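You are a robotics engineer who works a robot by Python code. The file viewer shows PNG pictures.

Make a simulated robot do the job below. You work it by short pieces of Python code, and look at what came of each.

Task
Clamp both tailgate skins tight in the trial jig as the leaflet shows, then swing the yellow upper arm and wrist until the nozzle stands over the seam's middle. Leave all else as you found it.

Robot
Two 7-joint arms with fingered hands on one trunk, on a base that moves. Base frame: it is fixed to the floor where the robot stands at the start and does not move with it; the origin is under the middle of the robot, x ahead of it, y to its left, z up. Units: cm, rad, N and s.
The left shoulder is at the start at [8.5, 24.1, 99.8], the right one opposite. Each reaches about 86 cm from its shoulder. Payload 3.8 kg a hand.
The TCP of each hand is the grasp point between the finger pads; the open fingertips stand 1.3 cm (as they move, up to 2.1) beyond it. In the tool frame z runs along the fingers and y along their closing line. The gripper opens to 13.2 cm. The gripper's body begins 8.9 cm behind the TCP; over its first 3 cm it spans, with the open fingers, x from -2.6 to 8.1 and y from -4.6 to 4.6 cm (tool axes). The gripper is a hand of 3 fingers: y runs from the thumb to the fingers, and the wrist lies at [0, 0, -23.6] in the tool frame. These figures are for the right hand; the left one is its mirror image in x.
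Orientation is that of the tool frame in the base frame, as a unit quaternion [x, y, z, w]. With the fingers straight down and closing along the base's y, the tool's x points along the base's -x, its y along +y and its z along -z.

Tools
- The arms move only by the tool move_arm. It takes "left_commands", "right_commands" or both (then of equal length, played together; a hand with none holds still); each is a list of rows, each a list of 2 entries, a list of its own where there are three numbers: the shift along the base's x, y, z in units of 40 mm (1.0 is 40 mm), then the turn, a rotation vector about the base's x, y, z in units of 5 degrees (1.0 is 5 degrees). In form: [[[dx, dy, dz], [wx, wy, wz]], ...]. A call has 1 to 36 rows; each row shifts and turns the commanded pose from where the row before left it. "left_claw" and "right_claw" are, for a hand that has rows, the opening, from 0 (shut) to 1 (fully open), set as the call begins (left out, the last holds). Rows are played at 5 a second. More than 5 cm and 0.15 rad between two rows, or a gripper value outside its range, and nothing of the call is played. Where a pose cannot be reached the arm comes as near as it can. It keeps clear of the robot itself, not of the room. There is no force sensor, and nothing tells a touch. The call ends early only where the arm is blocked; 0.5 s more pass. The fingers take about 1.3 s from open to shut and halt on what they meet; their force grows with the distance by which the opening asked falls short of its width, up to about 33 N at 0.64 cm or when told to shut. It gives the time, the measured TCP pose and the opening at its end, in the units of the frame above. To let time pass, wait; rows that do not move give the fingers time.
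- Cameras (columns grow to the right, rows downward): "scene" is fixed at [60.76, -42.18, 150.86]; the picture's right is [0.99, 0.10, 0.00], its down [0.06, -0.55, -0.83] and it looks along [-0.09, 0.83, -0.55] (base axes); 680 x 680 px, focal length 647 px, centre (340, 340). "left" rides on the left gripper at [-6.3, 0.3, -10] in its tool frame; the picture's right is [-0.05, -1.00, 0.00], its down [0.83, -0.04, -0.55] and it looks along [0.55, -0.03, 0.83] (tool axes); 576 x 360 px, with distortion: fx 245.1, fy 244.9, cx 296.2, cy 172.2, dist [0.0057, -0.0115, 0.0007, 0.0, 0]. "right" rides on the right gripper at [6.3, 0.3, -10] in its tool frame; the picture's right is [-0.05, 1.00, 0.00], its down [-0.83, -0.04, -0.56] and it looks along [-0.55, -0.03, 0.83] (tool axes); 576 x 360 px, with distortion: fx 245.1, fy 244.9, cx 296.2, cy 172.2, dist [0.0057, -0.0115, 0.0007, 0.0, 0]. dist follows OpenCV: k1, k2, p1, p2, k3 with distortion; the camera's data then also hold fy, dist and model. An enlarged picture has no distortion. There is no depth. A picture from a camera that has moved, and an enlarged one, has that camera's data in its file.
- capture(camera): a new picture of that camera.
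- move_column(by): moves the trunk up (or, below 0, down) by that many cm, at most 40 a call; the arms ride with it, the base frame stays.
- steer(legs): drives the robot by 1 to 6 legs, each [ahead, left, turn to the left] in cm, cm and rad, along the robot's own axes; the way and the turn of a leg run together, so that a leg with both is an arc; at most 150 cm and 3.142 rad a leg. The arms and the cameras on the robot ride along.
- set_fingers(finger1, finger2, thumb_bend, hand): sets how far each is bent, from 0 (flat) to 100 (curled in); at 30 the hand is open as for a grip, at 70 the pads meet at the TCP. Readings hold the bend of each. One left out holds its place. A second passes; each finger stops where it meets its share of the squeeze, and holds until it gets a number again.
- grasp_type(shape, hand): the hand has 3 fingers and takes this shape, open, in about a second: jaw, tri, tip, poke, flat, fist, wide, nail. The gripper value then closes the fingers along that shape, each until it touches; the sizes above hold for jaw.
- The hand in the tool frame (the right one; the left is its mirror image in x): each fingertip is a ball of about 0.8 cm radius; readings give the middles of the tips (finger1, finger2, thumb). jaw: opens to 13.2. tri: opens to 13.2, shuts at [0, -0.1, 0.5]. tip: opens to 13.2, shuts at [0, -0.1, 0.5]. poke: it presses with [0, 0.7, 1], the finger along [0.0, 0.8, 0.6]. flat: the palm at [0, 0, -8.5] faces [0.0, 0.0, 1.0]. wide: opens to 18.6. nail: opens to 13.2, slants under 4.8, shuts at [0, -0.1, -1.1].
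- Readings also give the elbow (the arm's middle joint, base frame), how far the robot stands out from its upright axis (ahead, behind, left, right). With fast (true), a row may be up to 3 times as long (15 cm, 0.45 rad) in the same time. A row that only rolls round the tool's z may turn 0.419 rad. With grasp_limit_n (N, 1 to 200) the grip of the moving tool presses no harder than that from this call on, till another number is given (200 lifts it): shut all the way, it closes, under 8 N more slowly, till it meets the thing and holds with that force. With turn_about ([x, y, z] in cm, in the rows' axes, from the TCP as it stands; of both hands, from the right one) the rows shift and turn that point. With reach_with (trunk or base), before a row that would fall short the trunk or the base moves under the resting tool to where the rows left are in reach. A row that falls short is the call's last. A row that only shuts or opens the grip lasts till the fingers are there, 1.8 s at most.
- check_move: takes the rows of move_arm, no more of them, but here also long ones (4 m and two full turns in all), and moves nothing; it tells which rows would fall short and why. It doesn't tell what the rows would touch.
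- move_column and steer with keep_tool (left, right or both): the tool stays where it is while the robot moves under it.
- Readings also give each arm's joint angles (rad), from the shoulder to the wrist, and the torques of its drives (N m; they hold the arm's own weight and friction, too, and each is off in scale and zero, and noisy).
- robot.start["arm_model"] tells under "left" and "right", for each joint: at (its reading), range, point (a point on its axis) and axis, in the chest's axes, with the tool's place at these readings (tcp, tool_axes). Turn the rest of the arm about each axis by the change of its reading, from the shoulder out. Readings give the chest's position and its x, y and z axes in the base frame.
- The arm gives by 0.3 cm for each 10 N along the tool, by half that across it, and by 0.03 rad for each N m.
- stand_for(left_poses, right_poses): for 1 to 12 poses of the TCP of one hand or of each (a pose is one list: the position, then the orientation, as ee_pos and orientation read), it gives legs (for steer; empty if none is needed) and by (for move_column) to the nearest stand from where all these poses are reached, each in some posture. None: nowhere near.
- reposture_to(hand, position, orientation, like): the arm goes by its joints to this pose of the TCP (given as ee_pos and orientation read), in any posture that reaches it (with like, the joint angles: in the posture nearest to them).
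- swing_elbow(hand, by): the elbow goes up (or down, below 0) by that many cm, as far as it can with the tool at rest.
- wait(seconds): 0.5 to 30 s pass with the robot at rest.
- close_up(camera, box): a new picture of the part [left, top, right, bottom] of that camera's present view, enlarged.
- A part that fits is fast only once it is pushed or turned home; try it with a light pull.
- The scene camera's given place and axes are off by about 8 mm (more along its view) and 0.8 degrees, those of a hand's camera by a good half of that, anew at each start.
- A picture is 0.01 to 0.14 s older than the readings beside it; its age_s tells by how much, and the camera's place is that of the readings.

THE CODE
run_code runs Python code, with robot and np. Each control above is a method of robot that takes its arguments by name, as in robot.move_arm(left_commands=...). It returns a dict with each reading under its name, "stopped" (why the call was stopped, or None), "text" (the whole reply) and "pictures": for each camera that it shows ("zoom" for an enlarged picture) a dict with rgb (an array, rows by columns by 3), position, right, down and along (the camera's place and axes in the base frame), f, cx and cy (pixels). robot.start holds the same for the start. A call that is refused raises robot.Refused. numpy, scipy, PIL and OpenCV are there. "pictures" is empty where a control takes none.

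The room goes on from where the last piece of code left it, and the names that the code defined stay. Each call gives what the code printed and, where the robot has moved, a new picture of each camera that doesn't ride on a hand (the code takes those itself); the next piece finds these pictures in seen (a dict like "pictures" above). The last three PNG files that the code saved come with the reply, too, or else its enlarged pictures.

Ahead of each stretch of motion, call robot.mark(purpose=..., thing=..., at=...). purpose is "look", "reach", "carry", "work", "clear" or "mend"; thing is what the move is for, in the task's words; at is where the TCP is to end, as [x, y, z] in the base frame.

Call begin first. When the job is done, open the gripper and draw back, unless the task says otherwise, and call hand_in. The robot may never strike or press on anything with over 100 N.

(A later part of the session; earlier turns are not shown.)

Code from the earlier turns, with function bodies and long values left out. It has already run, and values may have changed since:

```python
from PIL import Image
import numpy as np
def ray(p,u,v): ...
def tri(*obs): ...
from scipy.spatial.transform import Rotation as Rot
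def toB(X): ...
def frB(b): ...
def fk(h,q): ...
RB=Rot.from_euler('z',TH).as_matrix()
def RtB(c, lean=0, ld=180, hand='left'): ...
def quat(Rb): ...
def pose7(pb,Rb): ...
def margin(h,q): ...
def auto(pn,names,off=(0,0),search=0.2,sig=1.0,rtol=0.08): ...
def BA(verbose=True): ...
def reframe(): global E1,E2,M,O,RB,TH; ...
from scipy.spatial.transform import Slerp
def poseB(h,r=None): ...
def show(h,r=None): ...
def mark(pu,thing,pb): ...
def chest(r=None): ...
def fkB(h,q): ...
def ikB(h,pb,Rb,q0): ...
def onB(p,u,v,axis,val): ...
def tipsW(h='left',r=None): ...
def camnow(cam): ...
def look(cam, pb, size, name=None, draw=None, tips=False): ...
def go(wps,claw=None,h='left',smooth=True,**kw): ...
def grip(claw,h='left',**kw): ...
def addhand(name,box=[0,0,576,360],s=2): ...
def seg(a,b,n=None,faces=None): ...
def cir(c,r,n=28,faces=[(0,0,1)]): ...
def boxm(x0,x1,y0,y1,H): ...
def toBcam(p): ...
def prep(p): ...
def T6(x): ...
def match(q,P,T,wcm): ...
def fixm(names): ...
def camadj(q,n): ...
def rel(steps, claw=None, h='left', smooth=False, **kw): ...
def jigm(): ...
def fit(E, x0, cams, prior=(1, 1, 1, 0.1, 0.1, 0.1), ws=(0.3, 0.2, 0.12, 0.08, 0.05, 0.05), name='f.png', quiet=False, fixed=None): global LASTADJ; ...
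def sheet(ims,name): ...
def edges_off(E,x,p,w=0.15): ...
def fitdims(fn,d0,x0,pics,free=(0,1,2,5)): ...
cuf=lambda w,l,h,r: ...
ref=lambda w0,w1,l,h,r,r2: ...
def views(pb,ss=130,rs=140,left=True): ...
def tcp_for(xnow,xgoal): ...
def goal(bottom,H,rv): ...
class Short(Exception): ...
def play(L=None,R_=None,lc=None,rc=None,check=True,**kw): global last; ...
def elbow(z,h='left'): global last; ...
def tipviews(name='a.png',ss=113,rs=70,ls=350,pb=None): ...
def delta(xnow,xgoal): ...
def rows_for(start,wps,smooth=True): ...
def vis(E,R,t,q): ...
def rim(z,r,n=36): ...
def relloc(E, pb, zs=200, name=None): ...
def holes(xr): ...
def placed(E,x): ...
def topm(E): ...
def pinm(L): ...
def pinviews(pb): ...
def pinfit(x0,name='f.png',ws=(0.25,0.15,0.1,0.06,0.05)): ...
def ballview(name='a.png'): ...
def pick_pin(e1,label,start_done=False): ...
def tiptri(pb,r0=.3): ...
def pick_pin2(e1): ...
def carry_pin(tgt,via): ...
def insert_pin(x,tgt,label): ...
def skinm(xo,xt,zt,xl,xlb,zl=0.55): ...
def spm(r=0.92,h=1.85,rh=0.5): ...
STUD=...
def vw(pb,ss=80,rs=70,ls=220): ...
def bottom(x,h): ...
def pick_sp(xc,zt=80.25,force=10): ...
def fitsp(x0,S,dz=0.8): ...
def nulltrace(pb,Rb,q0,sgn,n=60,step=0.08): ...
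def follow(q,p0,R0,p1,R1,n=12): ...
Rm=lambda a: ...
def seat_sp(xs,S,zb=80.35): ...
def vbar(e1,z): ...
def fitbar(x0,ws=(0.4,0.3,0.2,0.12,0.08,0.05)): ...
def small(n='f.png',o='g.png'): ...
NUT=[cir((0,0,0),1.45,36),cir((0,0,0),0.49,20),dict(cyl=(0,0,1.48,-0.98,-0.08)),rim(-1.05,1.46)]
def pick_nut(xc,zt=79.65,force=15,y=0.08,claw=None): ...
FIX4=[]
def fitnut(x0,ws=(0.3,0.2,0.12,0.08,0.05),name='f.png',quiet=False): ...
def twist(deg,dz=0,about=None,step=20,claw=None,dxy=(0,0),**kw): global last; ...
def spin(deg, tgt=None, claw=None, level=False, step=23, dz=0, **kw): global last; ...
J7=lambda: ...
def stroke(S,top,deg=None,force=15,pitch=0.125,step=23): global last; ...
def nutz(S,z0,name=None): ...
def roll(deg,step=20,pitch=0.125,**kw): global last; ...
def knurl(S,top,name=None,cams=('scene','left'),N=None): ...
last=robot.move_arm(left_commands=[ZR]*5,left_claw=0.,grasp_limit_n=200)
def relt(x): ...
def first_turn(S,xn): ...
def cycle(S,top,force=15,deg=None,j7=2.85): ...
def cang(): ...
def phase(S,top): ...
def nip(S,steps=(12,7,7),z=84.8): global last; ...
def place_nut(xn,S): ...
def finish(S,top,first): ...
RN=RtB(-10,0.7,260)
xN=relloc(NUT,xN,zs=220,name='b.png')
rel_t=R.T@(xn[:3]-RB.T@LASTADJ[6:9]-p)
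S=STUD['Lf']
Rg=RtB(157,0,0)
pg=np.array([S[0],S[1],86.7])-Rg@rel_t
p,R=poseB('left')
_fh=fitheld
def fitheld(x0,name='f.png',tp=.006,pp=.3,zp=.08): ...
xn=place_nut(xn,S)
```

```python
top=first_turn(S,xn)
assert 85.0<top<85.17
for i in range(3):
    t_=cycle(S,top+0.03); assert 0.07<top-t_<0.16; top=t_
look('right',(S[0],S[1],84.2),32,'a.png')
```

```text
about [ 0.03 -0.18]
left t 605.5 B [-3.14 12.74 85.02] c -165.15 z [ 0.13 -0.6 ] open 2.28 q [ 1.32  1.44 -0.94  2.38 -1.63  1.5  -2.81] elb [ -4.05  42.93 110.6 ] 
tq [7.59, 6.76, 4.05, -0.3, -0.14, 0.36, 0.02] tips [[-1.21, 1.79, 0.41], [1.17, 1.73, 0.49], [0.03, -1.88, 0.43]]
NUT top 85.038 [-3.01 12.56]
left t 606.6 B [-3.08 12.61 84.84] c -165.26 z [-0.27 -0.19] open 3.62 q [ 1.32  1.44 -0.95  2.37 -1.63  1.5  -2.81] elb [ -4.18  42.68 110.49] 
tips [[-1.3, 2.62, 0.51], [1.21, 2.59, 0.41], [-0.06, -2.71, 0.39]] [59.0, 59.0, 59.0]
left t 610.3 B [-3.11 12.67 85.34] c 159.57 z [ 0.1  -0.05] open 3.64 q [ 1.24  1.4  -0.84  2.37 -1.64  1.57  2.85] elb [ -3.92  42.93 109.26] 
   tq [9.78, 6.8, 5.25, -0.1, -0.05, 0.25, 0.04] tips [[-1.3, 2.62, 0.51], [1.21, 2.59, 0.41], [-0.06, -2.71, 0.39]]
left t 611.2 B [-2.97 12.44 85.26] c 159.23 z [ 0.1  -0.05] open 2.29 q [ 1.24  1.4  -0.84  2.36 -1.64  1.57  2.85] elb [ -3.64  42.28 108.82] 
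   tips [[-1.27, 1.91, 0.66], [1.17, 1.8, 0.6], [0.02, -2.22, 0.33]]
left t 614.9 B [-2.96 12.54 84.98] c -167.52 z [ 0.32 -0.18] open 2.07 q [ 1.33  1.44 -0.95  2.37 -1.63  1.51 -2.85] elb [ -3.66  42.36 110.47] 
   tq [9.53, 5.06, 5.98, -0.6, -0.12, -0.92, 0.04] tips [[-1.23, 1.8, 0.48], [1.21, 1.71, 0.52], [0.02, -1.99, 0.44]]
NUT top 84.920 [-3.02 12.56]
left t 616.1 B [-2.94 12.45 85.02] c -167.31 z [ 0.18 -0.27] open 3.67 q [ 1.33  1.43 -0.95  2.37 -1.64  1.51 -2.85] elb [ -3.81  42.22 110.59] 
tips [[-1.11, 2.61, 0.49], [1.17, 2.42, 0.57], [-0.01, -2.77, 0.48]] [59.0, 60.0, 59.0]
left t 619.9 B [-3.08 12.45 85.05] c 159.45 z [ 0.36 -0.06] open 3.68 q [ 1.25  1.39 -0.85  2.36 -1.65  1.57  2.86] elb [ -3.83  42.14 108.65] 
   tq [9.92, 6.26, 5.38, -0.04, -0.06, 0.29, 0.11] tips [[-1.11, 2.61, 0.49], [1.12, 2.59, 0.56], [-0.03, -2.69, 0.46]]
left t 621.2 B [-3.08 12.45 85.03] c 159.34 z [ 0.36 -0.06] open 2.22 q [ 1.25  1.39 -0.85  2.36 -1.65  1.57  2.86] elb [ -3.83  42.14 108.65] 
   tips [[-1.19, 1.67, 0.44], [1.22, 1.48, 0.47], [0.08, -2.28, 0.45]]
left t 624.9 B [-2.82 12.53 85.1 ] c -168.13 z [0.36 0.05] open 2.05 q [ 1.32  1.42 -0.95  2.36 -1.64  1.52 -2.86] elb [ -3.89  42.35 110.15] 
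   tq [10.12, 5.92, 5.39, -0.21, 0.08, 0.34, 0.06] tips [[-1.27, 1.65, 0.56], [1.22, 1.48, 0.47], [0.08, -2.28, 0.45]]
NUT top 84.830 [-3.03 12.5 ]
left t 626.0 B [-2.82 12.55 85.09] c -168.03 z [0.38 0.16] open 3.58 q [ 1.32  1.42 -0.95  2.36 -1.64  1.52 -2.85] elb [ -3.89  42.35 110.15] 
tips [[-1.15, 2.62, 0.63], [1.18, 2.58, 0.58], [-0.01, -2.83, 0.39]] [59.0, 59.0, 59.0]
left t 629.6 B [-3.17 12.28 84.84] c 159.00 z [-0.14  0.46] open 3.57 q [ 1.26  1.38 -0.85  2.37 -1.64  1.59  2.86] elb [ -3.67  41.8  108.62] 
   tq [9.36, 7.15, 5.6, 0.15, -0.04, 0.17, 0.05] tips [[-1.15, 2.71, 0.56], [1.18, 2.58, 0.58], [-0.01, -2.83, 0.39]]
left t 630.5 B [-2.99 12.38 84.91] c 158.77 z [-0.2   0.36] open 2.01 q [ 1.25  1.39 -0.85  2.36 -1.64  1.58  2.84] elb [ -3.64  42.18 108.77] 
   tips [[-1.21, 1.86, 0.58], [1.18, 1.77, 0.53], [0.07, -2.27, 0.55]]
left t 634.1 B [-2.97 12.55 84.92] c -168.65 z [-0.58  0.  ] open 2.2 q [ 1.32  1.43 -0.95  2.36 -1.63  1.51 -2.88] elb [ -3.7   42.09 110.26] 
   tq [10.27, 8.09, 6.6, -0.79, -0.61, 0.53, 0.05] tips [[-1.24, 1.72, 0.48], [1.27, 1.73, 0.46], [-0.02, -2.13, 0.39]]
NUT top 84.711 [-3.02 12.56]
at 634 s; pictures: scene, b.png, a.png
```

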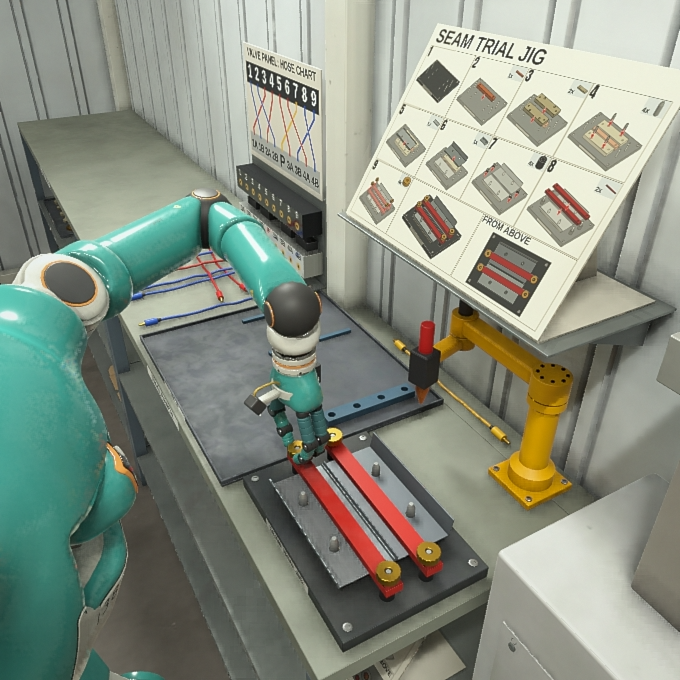

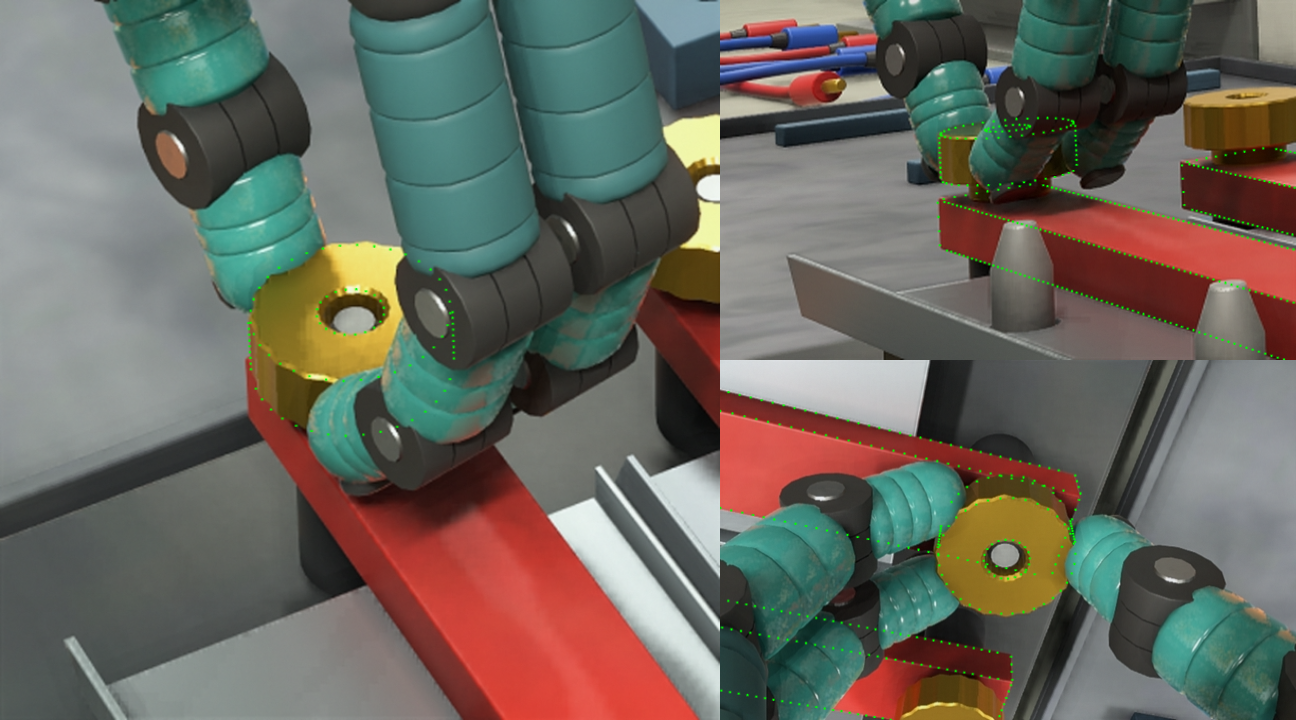

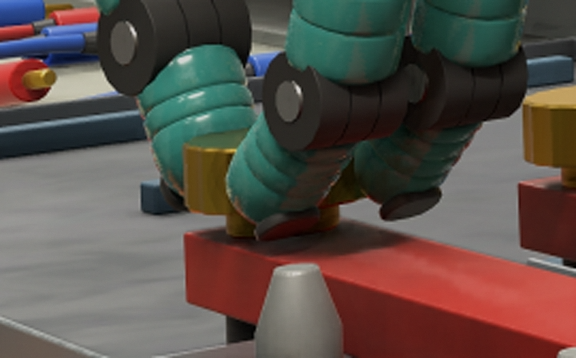

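```python
lag=finish(S,top+0.05,185)
look('left',(S[0],S[1],84.2),240,'c.png')
```

```text
left t 635.2 B [-2.94 12.6  84.92] c -168.39 z [-0.36 -0.04] open 3.56 q [ 1.32  1.43 -0.95  2.36 -1.63  1.51 -2.87] elb [ -3.7   42.09 110.26] 
tips [[-1.22, 2.56, 0.52], [1.15, 2.62, 0.62], [0.05, -2.77, 0.37]] [59.0, 59.0, 59.0]
left t 638.8 B [-2.98 12.54 84.86] c 159.45 z [0.31 0.1 ] open 3.57 q [ 1.25  1.39 -0.84  2.37 -1.65  1.58  2.86] elb [ -3.75  42.27 108.29] 
   tq [9.33, 7.33, 5.8, -0.22, 0.03, 0.14, 0.1] tips [[-1.22, 2.56, 0.52], [1.2, 2.68, 0.59], [0.0, -2.62, 0.4]]
left t 640.3 B [-2.91 12.59 84.77] c 159.34 z [0.31 0.1 ] open 2.1 q [ 1.24  1.4  -0.85  2.37 -1.65  1.57  2.85] elb [ -4.11  42.18 108.74] 
   tips [[-1.24, 1.74, 0.45], [1.19, 1.6, 0.53], [0.04, -2.01, 0.46]]
left t 642.7 B [-3.15 12.5  84.76] c -25.61 z [-0.41 -0.03] open 2.08 q [ 1.29  1.41 -0.91  2.36 -1.64  1.54 -0.38] elb [ -3.8   42.17 109.97] 
   tq [9.72, 7.86, 5.96, -0.82, -0.79, 0.33, -0.04] tips [[-1.24, 1.74, 0.45], [1.19, 1.6, 0.53], [0.04, -2.01, 0.46]]
NUT top 84.666 [-3.05 12.49]
left t 643.8 B [-3.15 12.53 84.75] c -43.27 z [-0.11  0.23] open 2.11 q [ 1.31  1.42 -0.93  2.37 -1.64  1.53 -0.68] elb [ -3.67  42.15 109.62] 
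   tq [10.42, 6.39, 6.23, -1.57, -0.87, 0.05, -0.08] tips [[-1.24, 1.74, 0.45], [1.19, 1.6, 0.53], [-0.06, -1.93, 0.36]]
   >>> hand -17.7 nut -16.7 lag 1.0 tq7 -0.08
left t 645.0 B [-3.1  12.62 84.72] c -61.40 z [-0.16  0.01] open 2.11 q [ 1.31  1.42 -0.93  2.37 -1.64  1.52 -1.  ] elb [ -3.82  42.21 109.89] 
   tq [10.71, 7.04, 6.9, -0.93, -0.9, -0.09, -0.2] tips [[-1.18, 1.81, 0.5], [1.15, 1.46, 0.51], [-0.01, -1.97, 0.43]]
   >>> hand -18.1 nut -15.4 lag 3.7 tq7 -0.20
left t 645.9 B [-3.09 12.67 84.7 ] c -70.08 z [-0.17  0.59] open 2.09 q [ 1.31  1.41 -0.93  2.36 -1.64  1.54 -1.15] elb [ -3.28  42.2  109.73] 
   tq [11.1, 5.28, 6.13, -0.9, -0.67, -0.45, -0.28] tips [[-1.18, 1.81, 0.5], [1.15, 1.46, 0.51], [0.07, -1.87, 0.37]]
   >>> hand -8.7 nut -7.0 lag 5.4 tq7 -0.28
left t 646.9 B [-3.09 12.72 84.63] c -78.96 z [0.   0.41] open 2.09 q [ 1.31  1.42 -0.93  2.37 -1.64  1.53 -1.3 ] elb [ -3.88  42.32 109.9 ] 
   tq [11.82, 4.7, 6.89, 0.09, -0.58, -0.92, -0.3] tips [[-1.18, 1.81, 0.5], [1.15, 1.46, 0.51], [-0.01, -2.01, 0.39]]
   >>> hand -8.9 nut -5.1 lag 9.1 tq7 -0.30
left t 647.8 B [-3.06 12.97 84.64] c -88.08 z [-0.02  0.51] open 2.1 q [ 1.31  1.42 -0.93  2.37 -1.64  1.53 -1.46] elb [ -3.55  42.73 109.65] 
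   tq [11.96, 3.8, 7.03, 0.18, -0.3, -1.46, -0.12] tips [[-1.16, 1.92, 0.45], [1.18, 1.24, 0.42], [0.0, -1.93, 0.43]]
   >>> hand -9.1 nut -4.0 lag 14.3 tq7 -0.12
at 648 s; pictures: scene, b.png, c.png
```

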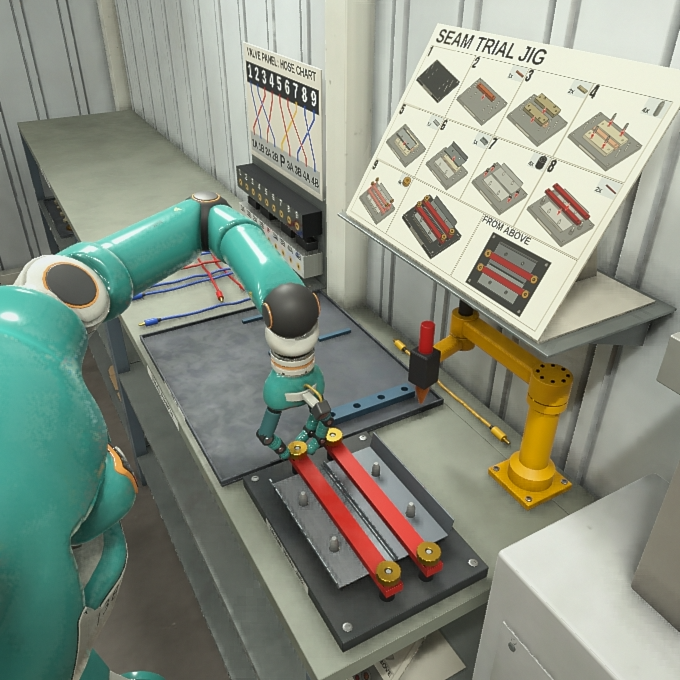

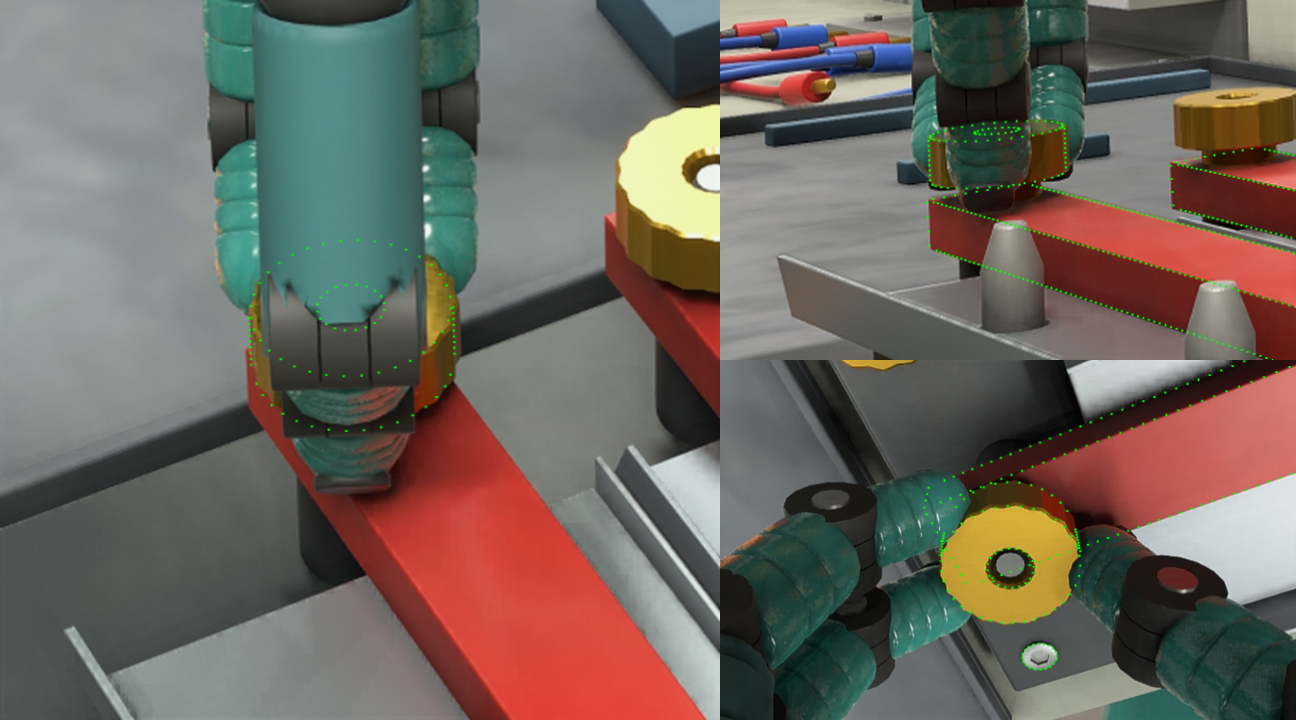

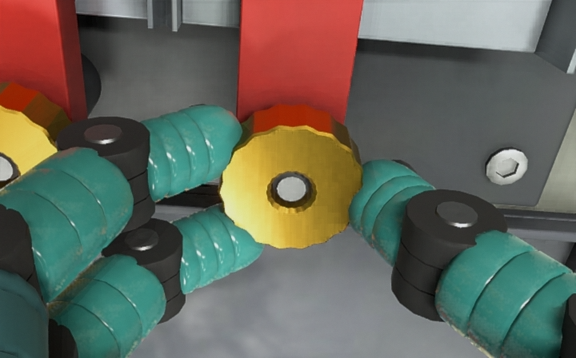

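```python
print(poseB('left'))
print({k:v for k,v in last.items() if k not in ('pictures','text')})
```

```text
(array([-3.06, 12.97, 84.64]), array([[-0.03,  1.  , -0.  ],
       [ 1.  ,  0.03,  0.01],
       [ 0.01, -0.  , -1.  ]]))
{'stopped': None, 't': 647.8, 'left_ee_pos': [48.41, 29.55, 84.64], 'left_orientation': [0.451, 0.892, 0.002, -0.004], 'left_opening': 2.1, 'left_shape': 'jaw', 'left_bend': [64.0, 67.0, 63.0], 'left_fingertips': [[-1.16, 1.92, 0.45], [1.18, 1.24, 0.42], [0.0, -1.93, 0.43]], 'left_joint angles': [1.306, 1.424, -0.93, 2.37, -1.642, 1.532, -1.461], 'left_joint torques': [11.96, 3.8, 7.03, 0.18, -0.3, -1.46, -0.12], 'left_elbow': [31.18, 53.81, 109.65], 'right_ee_pos': [63.38, -20.87, 93.03], 'right_orientation': [-0.592, 0.654, 0.316, 0.349], 'right_opening': 13.18, 'right_shape': 'jaw', 'right_bend': [30.0, 30.0, 30.0], 'right_fingertips': [[1.15, 7.4, 0.53], [-1.18, 7.41, 0.47], [0.02, -7.53, 0.34]], 'right_joint angles': [0.234, 1.023, 0.476, 2.086, 1.929, -1.4, -2.4], 'right_joint torques': [3.44, 7.35, 6.15, 2.26, 0.6, 0.56, -0.06], 'right_elbow': [36.87, -51.2, 93.61], "left joints allow a turn about the tool's z of": [1.396, -4.363], 'trunk travel left (down, up)': [-40.8, 7.4], 'robot x, y, heading': [18.74, -2.23, 0.218], 'stands out': [48.4, 28.0, 57.7, 59.4], 'chest position': [21.44, -1.22, 110.85], 'chest axes': [[0.9, 0.1993, -0.3876], [-0.2165, 0.9763, -0.0007], [0.3783, 0.0845, 0.9218]]}
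at 648 s; pictures: none, as the robot has not moved
```

```python
S=STUD['Lf']; print(S)
mark('work','last thumb nut, final tightening',(S[0],S[1],84.8))
grip(3.5/13.2)
nip(S,steps=(13,6),z=84.8)
pp=look('left',(S[0],S[1],84.7),200,'a.png',tips=True)
```

```text
[-2.99 12.5  84.57]
left t 649.1 B [-3.01 12.32 84.69] c -88.70 z [-0.05  0.1 ] open 3.61 q [ 1.31  1.42 -0.93  2.36 -1.64  1.53 -1.47] elb [ -3.49  42.33 109.7 ] 
tips [[-1.16, 2.49, 0.52], [1.22, 2.56, 0.44], [-0.04, -2.75, 0.4]] [59.0, 59.0, 59.0]
left t 650.7 B [-3.05 12.59 84.82] c -88.70 z [-0.05  0.1 ] open 2.26 q [ 1.31  1.42 -0.93  2.37 -1.64  1.53 -1.47] elb [ -3.69  42.19 110.12] 
    [9.64, 6.66, 5.79, -0.02, 0.09, 0.27, 0.09] [[-1.21, 1.89, 0.56], [1.14, 1.62, 0.45], [0.01, -2.01, 0.29]]
left t 651.9 B [-2.94 12.73 84.79] c -100.87 z [0.21 0.09] open 2.18 q [ 1.33  1.44 -0.95  2.37 -1.63  1.51 -1.69] elb [ -3.49  42.32 110.23] 
   tq [10.53, 5.62, 6.68, 0.39, 0.14, -0.48, -0.16] tips [[-1.21, 1.89, 0.56], [1.14, 1.4, 0.38], [0.01, -2.01, 0.29]]
   >>> hand -12.2 nut 0.7 tq7 -0.16
left t 652.8 B [-2.86 12.9  84.73] c -106.78 z [0.25 0.33] open 2.15 q [ 1.33  1.44 -0.95  2.38 -1.64  1.51 -1.79] elb [ -3.64  42.8  110.22] 
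   tq [10.49, 5.55, 6.74, 0.9, 0.13, -0.53, -0.31] tips [[-1.21, 1.89, 0.56], [1.14, 1.4, 0.38], [0.01, -2.01, 0.29]]
   >>> hand -5.9 nut -0.8 tq7 -0.31
at 653 s; pictures: scene, a.png
```

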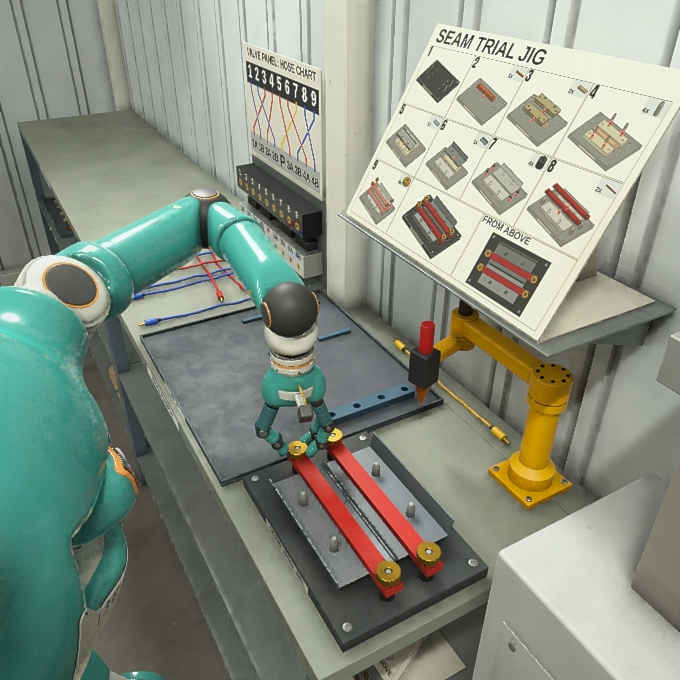

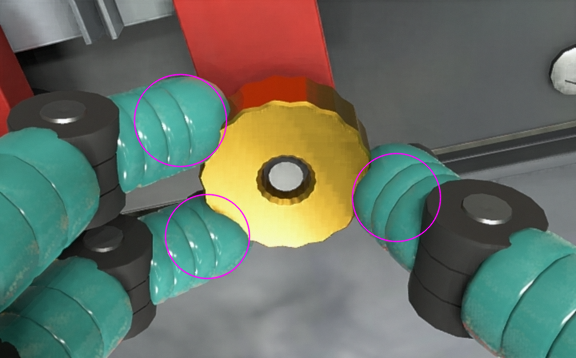

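```python
ph=phase(S,84.71); c=cang()
roll(-7,step=5,pitch=0); p2=phase(S,84.71); c2=cang()
print('hand',(c2-c+180)%360-180,'nut',-((ph-p2+4)%20)+4,last['left_joint torques'][6])
pp=look('left',(S[0],S[1],84.7),200,'a.png',tips=True)
```

```text
left t 653.6 B [-2.87 13.04 84.76] c -113.89 z [0.16 0.28] open 2.08 q [ 1.33  1.44 -0.95  2.37 -1.63  1.51 -1.92] elb [ -3.71  42.44 110.5 ] 
   tq [10.27, 3.87, 6.73, 1.97, 0.98, -1.26, -0.2] tips [[-1.23, 1.87, 0.56], [1.18, 1.14, 0.41], [0.04, -1.93, 0.29]]
hand -7.108834693751248 nut -1.0 -0.2
at 654 s; pictures: scene, a.png
```

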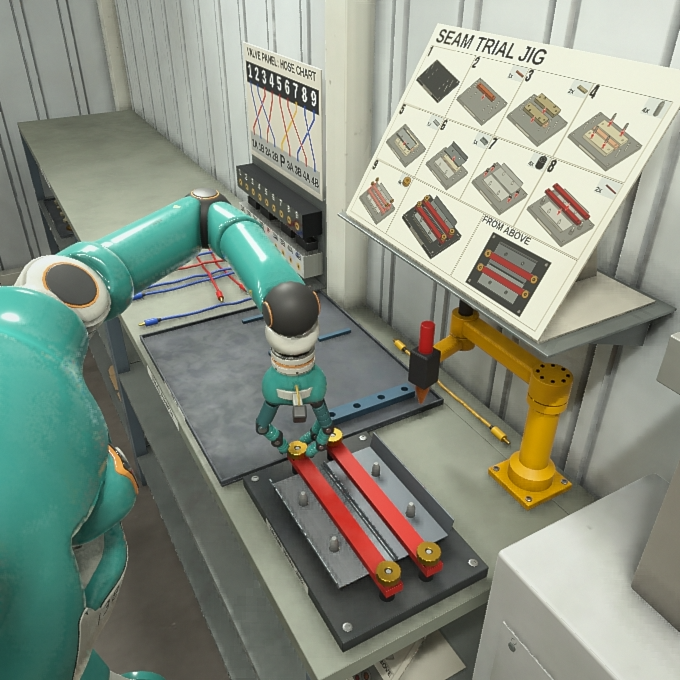

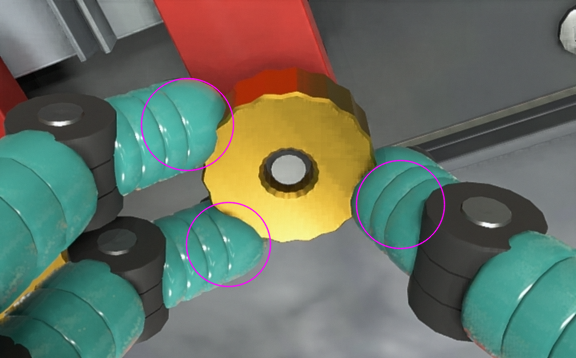

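```python
ps=look('scene',(24,5,93),240,'a.png')
pr=look('right',(22,5,93),200,'b.png')
ps2=look('scene',(20,11.5,94),115,'c.png')
```

```text
at 654 s; pictures: a.png, b.png, c.png
```

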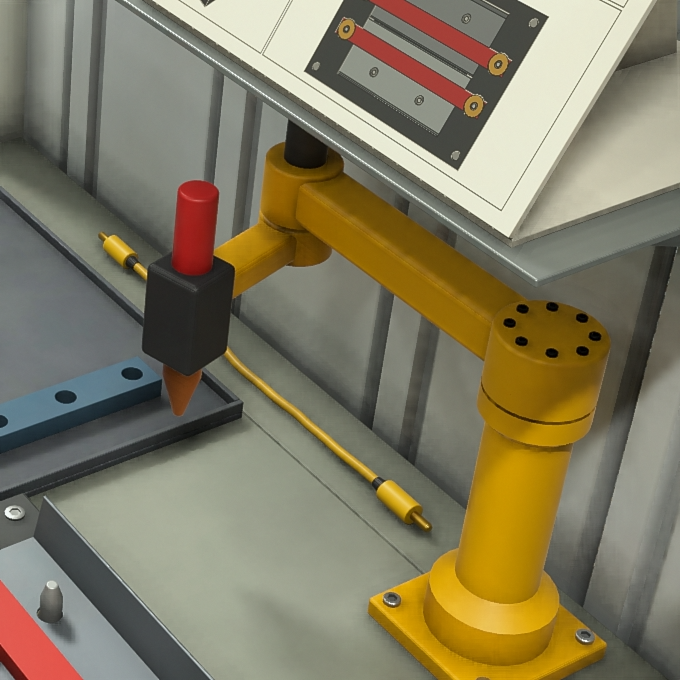

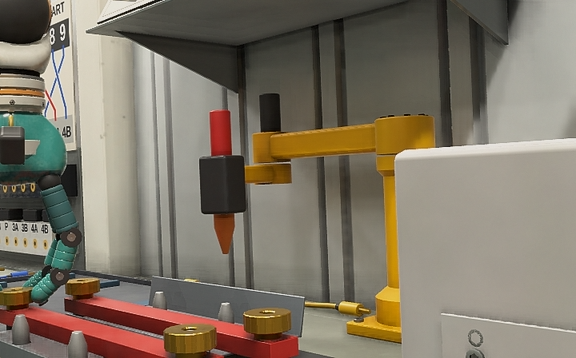

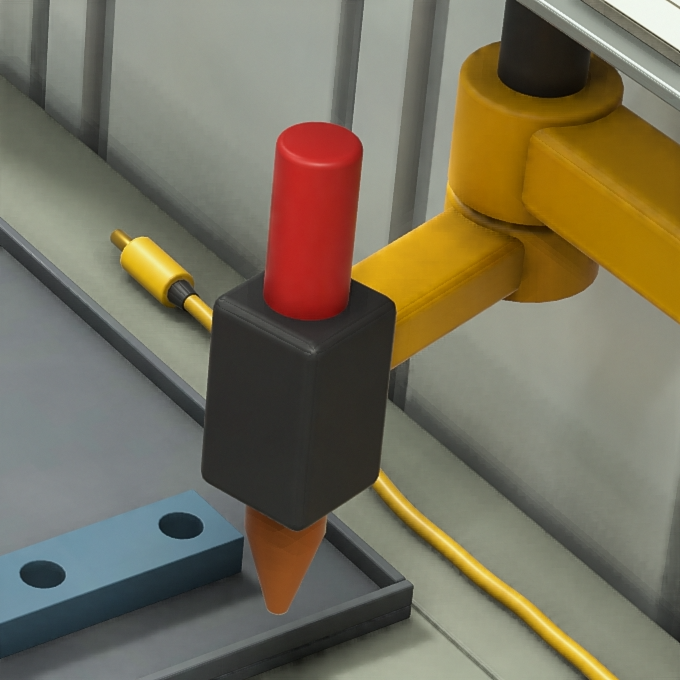

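```python
pr1=look('right',(22,12,96),96,'a.png')
pr2=look('right',(28,-5,94),96,'b.png')
ps3=look('scene',(28,-5,92),150,'c.png')
print(FIX4 if len(str(FIX4))<500 else len(FIX4))
```

```text
27
at 654 s; pictures: a.png, b.png, c.png
```

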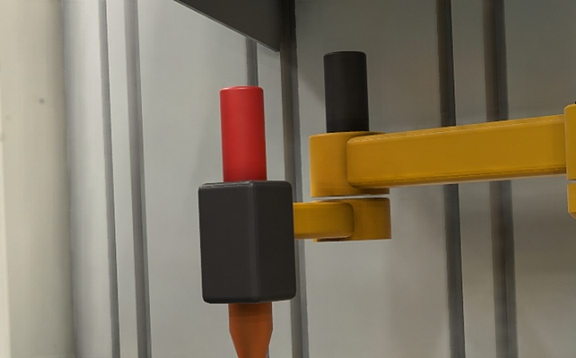

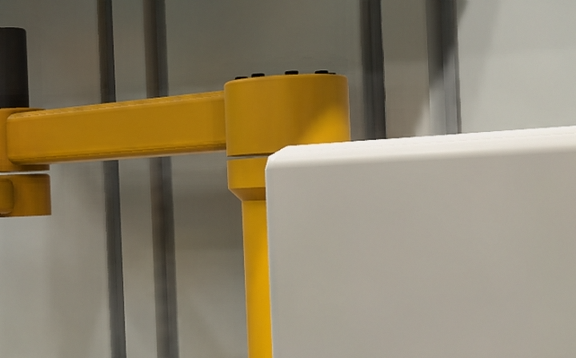

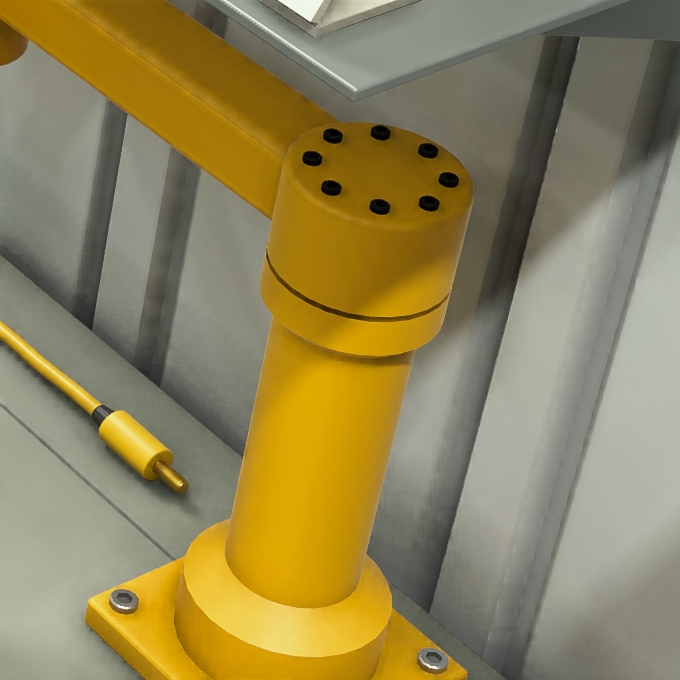

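```python
def fitcyl(E,pb,ss,rs,name,ws=(0.3,0.2,0.12,0.08),left=None):
    views=[(look('scene',pb,ss),'s'),(look('right',pb,rs),'r')]
    if left: views.append((look('left',pb,left),'l'))
    return fit(E,[pb[0],pb[1],pb[2],0,0,0],views,prior=(1,1,1,1e-4,1e-4,1e-4),ws=ws,name=name,fixed=[])
Ered=[dict(cyl=(0,0,1.1,-4.0,-0.4)),cir((0,0,0),1.0,24)]
x=fitcyl(Ered,(18.7,11.5,100.45),113,96,'a.png')
Eel=[dict(cyl=(0,0,2.4,-3.0,-0.3)),dict(cyl=(0,0,1.3,0.5,2.0)),dict(cyl=(0,0,2.4,-6,-4.2))]
x=fitcyl(Eel,(27.9,13.9,98.2),113,96,'b.png')
Esh=[dict(cyl=(0,0,3.1,-3.6,-0.4)),cir((0,0,0),3.05,40),dict(cyl=(0,0,2.4,-14,-7))]
x=fitcyl(Esh,(27.95,-5,98.6),130,96,'c.png')
```

```text
pos [19.457, 12.465, 99.711] rot deg [ 0.  0. -0.] rcam [-0.02  0.   -0.  ] [-0.01 -0.01  0.04] lcam [0. 0. 0.] [0. 0. 0.] n 163 inl 0.96
pos [27.907, 13.548, 98.191] rot deg [ 0.  0. -0.] rcam [ 0.06 -0.05  0.  ] [-0.03 -0.03 -0.22] lcam [0. 0. 0.] [0. 0. 0.] n 108 inl 0.76
pos [34.355, 0.055, 92.969] rot deg [ 0.  0. -0.] rcam [0. 0. 0.] [0. 0. 0.] lcam [0. 0. 0.] [0. 0. 0.] n 211 inl 0.86
at 654 s; pictures: a.png, b.png, c.png
```

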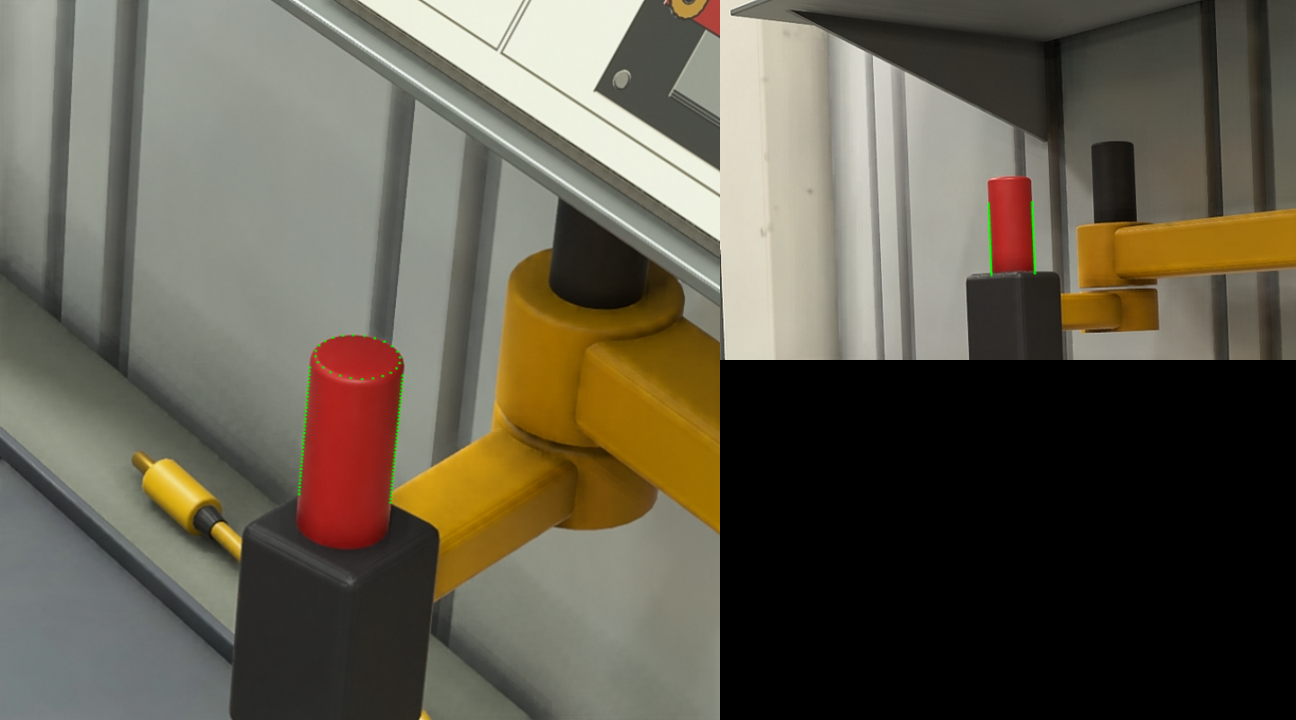

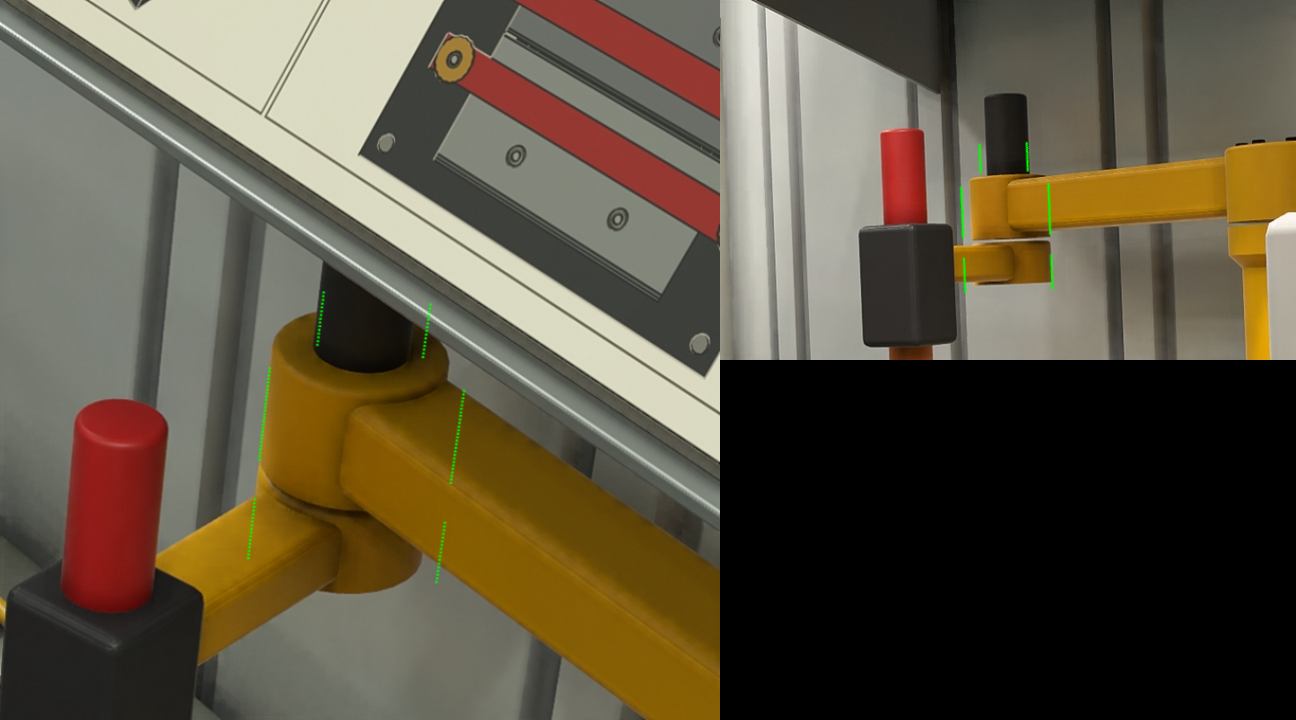

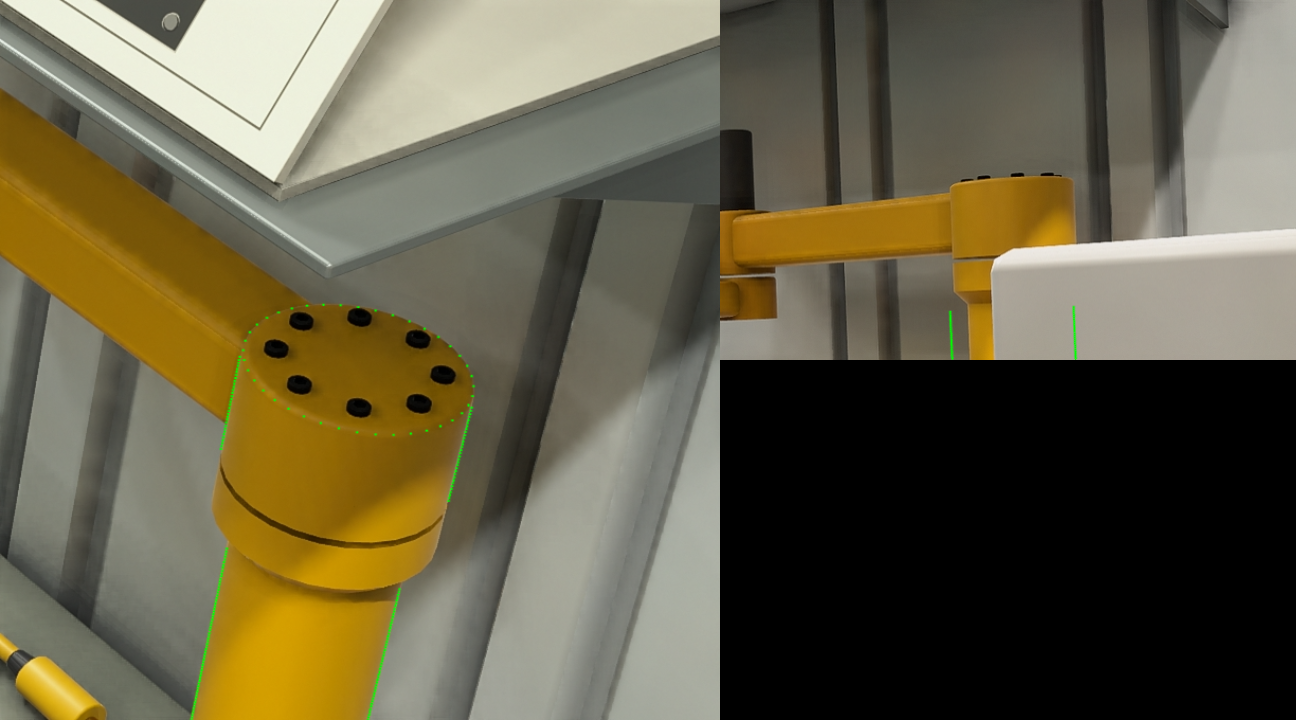

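```python
def fl(p,u,v): H,W=p['rgb'].shape[:2]; return (p,W-u,H-v)
def trB(*o):
    X,e=tri(*o); return toB(X).round(2),e
def rad(p,wpx,pb): return wpx/2*np.linalg.norm(frB(pb)-p['position'])/p['f']
a=trB((ps2,319,146),fl(pr1,241.5,88.5)); print('red top',a,'r',rad(ps2,86,a[0]),rad(pr1,43,a[0]))
b=trB((ps2,543,82),fl(pr1,350,134.5)); print('elbow top',b,'r',rad(ps2,160,b[0]),rad(pr1,78,b[0]),'knob',rad(ps2,88,b[0]),rad(pr1,43,b[0]))
c=trB((ps3,380,173),fl(pr2,286,79)); print('shoulder top',c,'r',rad(ps3,186,c[0]),rad(pr2,124,c[0]))
pn=look('right',(18.7,11.5,88),96,'a.png')
print(np.linalg.norm((a[0]-b[0])[:2]),np.linalg.norm((c[0]-b[0])[:2]),np.linalg.norm(c[0][:2]))
pall=look('right',(10,3,86),170,'b.png')
```

```text
red top (array([ 18.66,  11.42, 100.38]), [0.05, 0.05]) r 1.0922761209286747 1.0771879652261536
elbow top (array([27.98, 13.8 , 98.38]), [0.07, 0.07]) r 2.1950356783805827 2.1580031714983265 knob 1.2072696231093205 1.1896684150567696
shoulder top (array([28.01, -5.04, 98.44]), [0.02, 0.02]) r 2.978711635986618 2.8935765612646076
9.619085195589028 18.840023885335178 28.459826071148083
at 654 s; pictures: a.png, b.png
```

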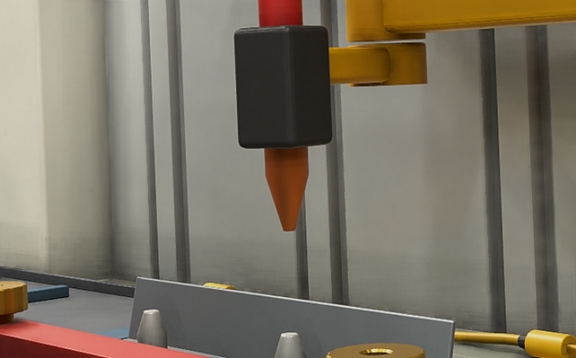

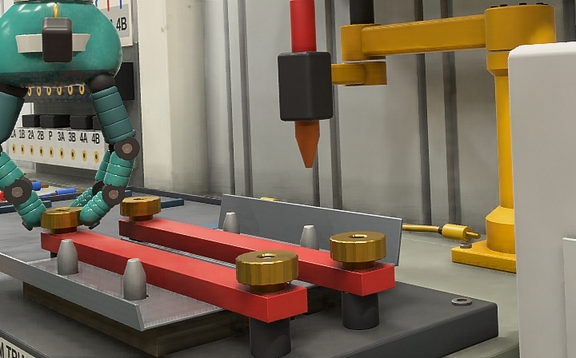

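```python
def onvert(p,u,v,xy):
    o,d=ray(p,u,v); o=toB(o); d=RB.T@d; t=((np.array(xy)-o[:2])@d[:2])/(d[:2]@d[:2]); return o+d*t
print('tip',onvert(*fl(pn,290,230.5),(18.66,11.42)),'head bottom',onvert(*fl(pn,287,146),(18.66,11.42)))
print('tip tri',trB((ps2,278,608),fl(pn,290,230.5)))
print('head top',onvert(*fl(pr1,245,182),(18.66,11.42)), 'red base (scene)',onvert(ps2,307,294,(18.66,11.42)))
SH=np.array([28.0,-5.02]); EL=np.array([27.98,13.8]); HD=np.array([18.66,11.42])
L1=np.linalg.norm(EL-SH); L2=np.linalg.norm(HD-EL)
az=lambda v: np.degrees(np.arctan2(v[1],v[0]))%360
print(L1,L2,az(EL-SH),az(HD-EL),az(-SH))
pR,RR0=poseB('right'); print(pR,RR0)
print(np.degrees(Rot.from_matrix(RR0@RtB(230,56,230,'right').T).as_rotvec()))
qR=np.array(last['right_joint angles'])
def folh(h,q,p0,R0,p1,R1,n=10):
    sl=Slerp([0,1],Rot.from_matrix([R0,R1]))
    for t in np.linspace(0,1,n+1)[1:]: q,e=ikB(h,p0+(np.array(p1)-p0)*t,sl(t).as_matrix(),q)
    return q,e
print([ (j['range']) for j in robot.start['arm_model']['right']['joints']] if 'joints' in robot.start['arm_model']['right'] else robot.start['arm_model']['right'].keys())
for ld0 in (200,210):
    q=qR.copy(); p,R=pR,RR0
    for pb,ld in (((12,9,103),ld0),((18.3,11.3,98.6),ld0),((12,10.5,98.6),ld0-4),((5,7.5,98.6),ld0-9),((0,0,98.6),ld0-16),((-7,-1,103),ld0-16),((-14,-22,100),ld0)):
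        R1=RtB(ld,56,ld,'right'); q,e=folh('right',q,p,R,np.array(pb,float),R1); p,R=np.array(pb,float),R1
        pts=fkB('right',q)[2]; print(ld,pb,q.round(2),np.round(e,3),'sh',pts[1].round(0),'el',pts[3].round(0),'wr',pts[5].round(0))
qL=np.array(last['left_joint angles']); pL,RL=poseB('left')
for pb in ((-2,33,94),(-3,36,95),(-5,40,95)):
    q,e=folh('left',qL,pL,RL,np.array([-3,12.7,89.]),RL); q,e=folh('left',q,np.array([-3,12.7,89.]),RL,np.array(pb,float),RtB(-90)); print(pb,q.round(2),e)
```

```text
tip [18.73 11.37 85.57] head bottom [18.74 11.35 89.78]
tip tri (array([18.76, 11.48, 85.56]), [0.05, 0.05])
head top [18.69 11.39 95.72] red base (scene) [18.65 11.43 95.91]
18.82001062698956 9.619085195589028 90.0608881593459 194.32517586245035 169.83567239181033
[-19.17 -37.12  93.04] [[-0.36 -0.76  0.53]
 [-0.43  0.64  0.64]
 [-0.83  0.   -0.56]]
[ 0.13 -0.01 -0.1 ]
dict_keys(['at', 'range', 'point', 'axis', 'slides', 'tcp', 'tool_axes'])
200 (12, 9, 103) [ 1.73  0.12 -0.85  1.62  0.5  -1.41 -0.74] 0.013 sh [-47. -21. 111.] el [-16. -23. 103.] wr [ -6.   2. 116.]
200 (18.3, 11.3, 98.6) [ 1.75  0.01 -0.89  1.27  0.47 -1.16 -0.81] 0.029 sh [-47. -21. 111.] el [-16. -19. 103.] wr [ -0.   5. 112.]
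196 (12, 10.5, 98.6) [ 1.68  0.05 -0.93  1.57  0.37 -1.41 -0.64] 0.01 sh [-47. -21. 111.] el [-16. -21. 101.] wr [ -7.   5. 112.]
191 (5, 7.5, 98.6) [ 1.62  0.11 -0.97  1.89  0.31 -1.67 -0.49] 0.014 sh [-47. -21. 111.] el [-17. -23.  99.] wr [-14.   4. 112.]
184 (0, 0, 98.6) [ 1.59  0.27 -1.    2.18  0.33 -1.89 -0.33] 0.027 sh [-47. -21. 111.] el [-18. -29.  99.] wr [-20.  -1. 112.]
184 (-7, -1, 103) [ 1.94  0.41 -1.1   2.41  0.72 -1.97  0.11] 0.049 sh [-47. -21. 112.] el [-16. -30. 112.] wr [-27.  -2. 116.]
200 (-14, -22, 100) [ 0.81  1.15 -0.    2.51  1.29 -1.26 -1.11] 5.604 sh [-48. -21. 110.] el [-45. -51.  99.] wr [-27. -33. 115.]
210 (12, 9, 103) [ 1.7   0.17 -0.81  1.62  0.64 -1.29 -0.93] 0.012 sh [-47. -21. 111.] el [-16. -25. 103.] wr [ -5.  -1. 116.]
210 (18.3, 11.3, 98.6) [ 1.72  0.06 -0.85  1.28  0.63 -1.06 -1.04] 0.03 sh [-47. -21. 111.] el [-16. -21. 103.] wr [  1.   1. 112.]
206 (12, 10.5, 98.6) [ 1.64  0.11 -0.89  1.6   0.49 -1.28 -0.83] 0.012 sh [-47. -21. 111.] el [-17. -23. 100.] wr [ -6.   2. 112.]
201 (5, 7.5, 98.6) [ 1.56  0.18 -0.92  1.93  0.4  -1.53 -0.65] 0.012 sh [-47. -21. 111.] el [-18. -26.  98.] wr [-13.   0. 112.]
194 (0, 0, 98.6) [ 1.49  0.33 -0.91  2.23  0.39 -1.74 -0.53] 0.011 sh [-47. -21. 111.] el [-20. -31.  97.] wr [-19.  -5. 112.]
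194 (-7, -1, 103) [ 1.7   0.4  -0.93  2.46  0.61 -1.93 -0.25] 0.005 sh [-47. -21. 111.] el [-18. -32. 104.] wr [-26.  -6. 116.]
210 (-14, -22, 100) [ 0.69  1.37 -0.    2.51  1.45 -0.95 -1.28] 3.131 sh [-49. -21. 110.] el [-50. -53. 104.] wr [-28. -35. 114.]
(-2, 33, 94) [ 1.28  2.33 -1.04  2.32 -1.15  1.2  -2.38] 0.0027935111259583196
(-3, 36, 95) [ 1.33  2.43 -1.13  2.31 -1.12  1.2  -2.51] 0.0039792663143196905
(-5, 40, 95) [ 1.47  2.54 -1.31  2.3  -1.15  1.24 -2.65] 0.012380694564021884
at 654 s; pictures: none, as the robot has not moved
```

```python
print(np.round(robot.start['arm_model']['right']['range'],2))
mark('clear','last thumb nut',(-3,33,94))
grip(3.65/13.2)
p,R=poseB('left')
go([((p[0],p[1],86.2),None,0.9),((p[0],p[1]+0.5,89.5),None,2.0),((-3,20,93),RtB(-105),3.0),((-3,33,94),RtB(-95),3.5)])
print(last['left_joint torques'])
```

```text
[[-1.15  2.97]
 [-0.4   2.57]
 [-2.57  2.57]
 [ 0.03  2.51]
 [-2.86  2.86]
 [-2.01  2.01]
 [-3.    3.  ]]
left t 655.0 B [-3.2  12.73 84.93] c -114.46 z [-0.17  0.19] open 3.59 q [ 1.33  1.44 -0.95  2.37 -1.63  1.52 -1.92] elb [ -3.68  42.57 110.3 ] 
tips [[-1.24, 2.69, 0.64], [1.17, 2.71, 0.56], [0.04, -2.78, 0.43]] [59.0, 58.0, 59.0]
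left t 658.0 B [-2.85 33.02 94.07] c -95.11 z [ 0.35 -0.21] open 3.57 q [ 1.29  2.36 -1.07  2.35 -1.16  1.18 -2.47] elb [-25.27  50.5  127.8 ] 
[3.16, 6.1, 4.92, -2.99, 0.01, 0.22, 0.13]
at 658 s; pictures: scene
```

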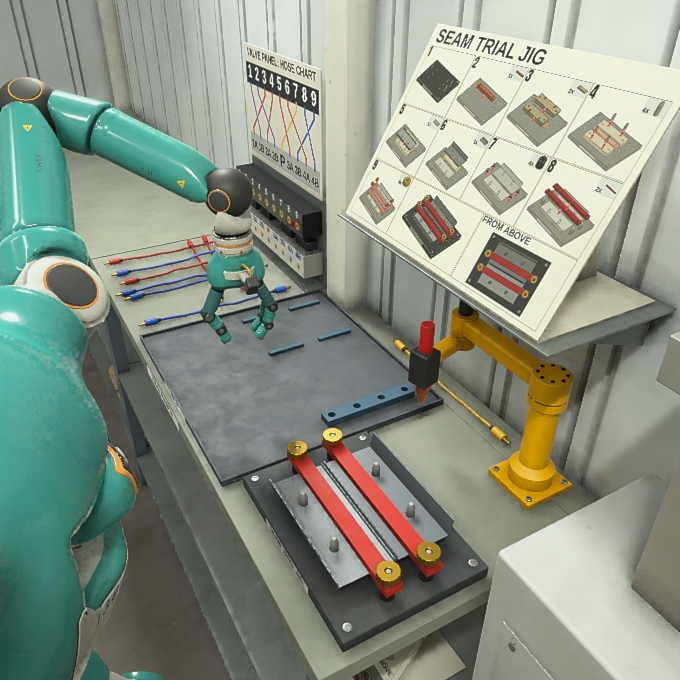

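```python
pa=look('scene',(0,0,82),260,'/tmp/1.png')
pb_=robot.close_up(camera='scene',box=[385,175,565,355])['pictures']['zoom']
Image.fromarray(np.hstack([pa['rgb'],pb_['rgb']])).save('a.png')
p1=look('right',(0,-8,82.5),110,'/tmp/2.png'); p2=look('right',(0,10,83),96,'/tmp/3.png')
Image.fromarray(np.vstack([np.array(Image.open('/tmp/2.png')),np.array(Image.open('/tmp/3.png'))])).save('b.png')
pc=robot.close_up(camera='scene',box=[340,20,680,360])['pictures']['zoom']; Image.fromarray(pc['rgb']).save('c.png')
```

```text
at 658 s; pictures: 3.png, b.png, c.png
```

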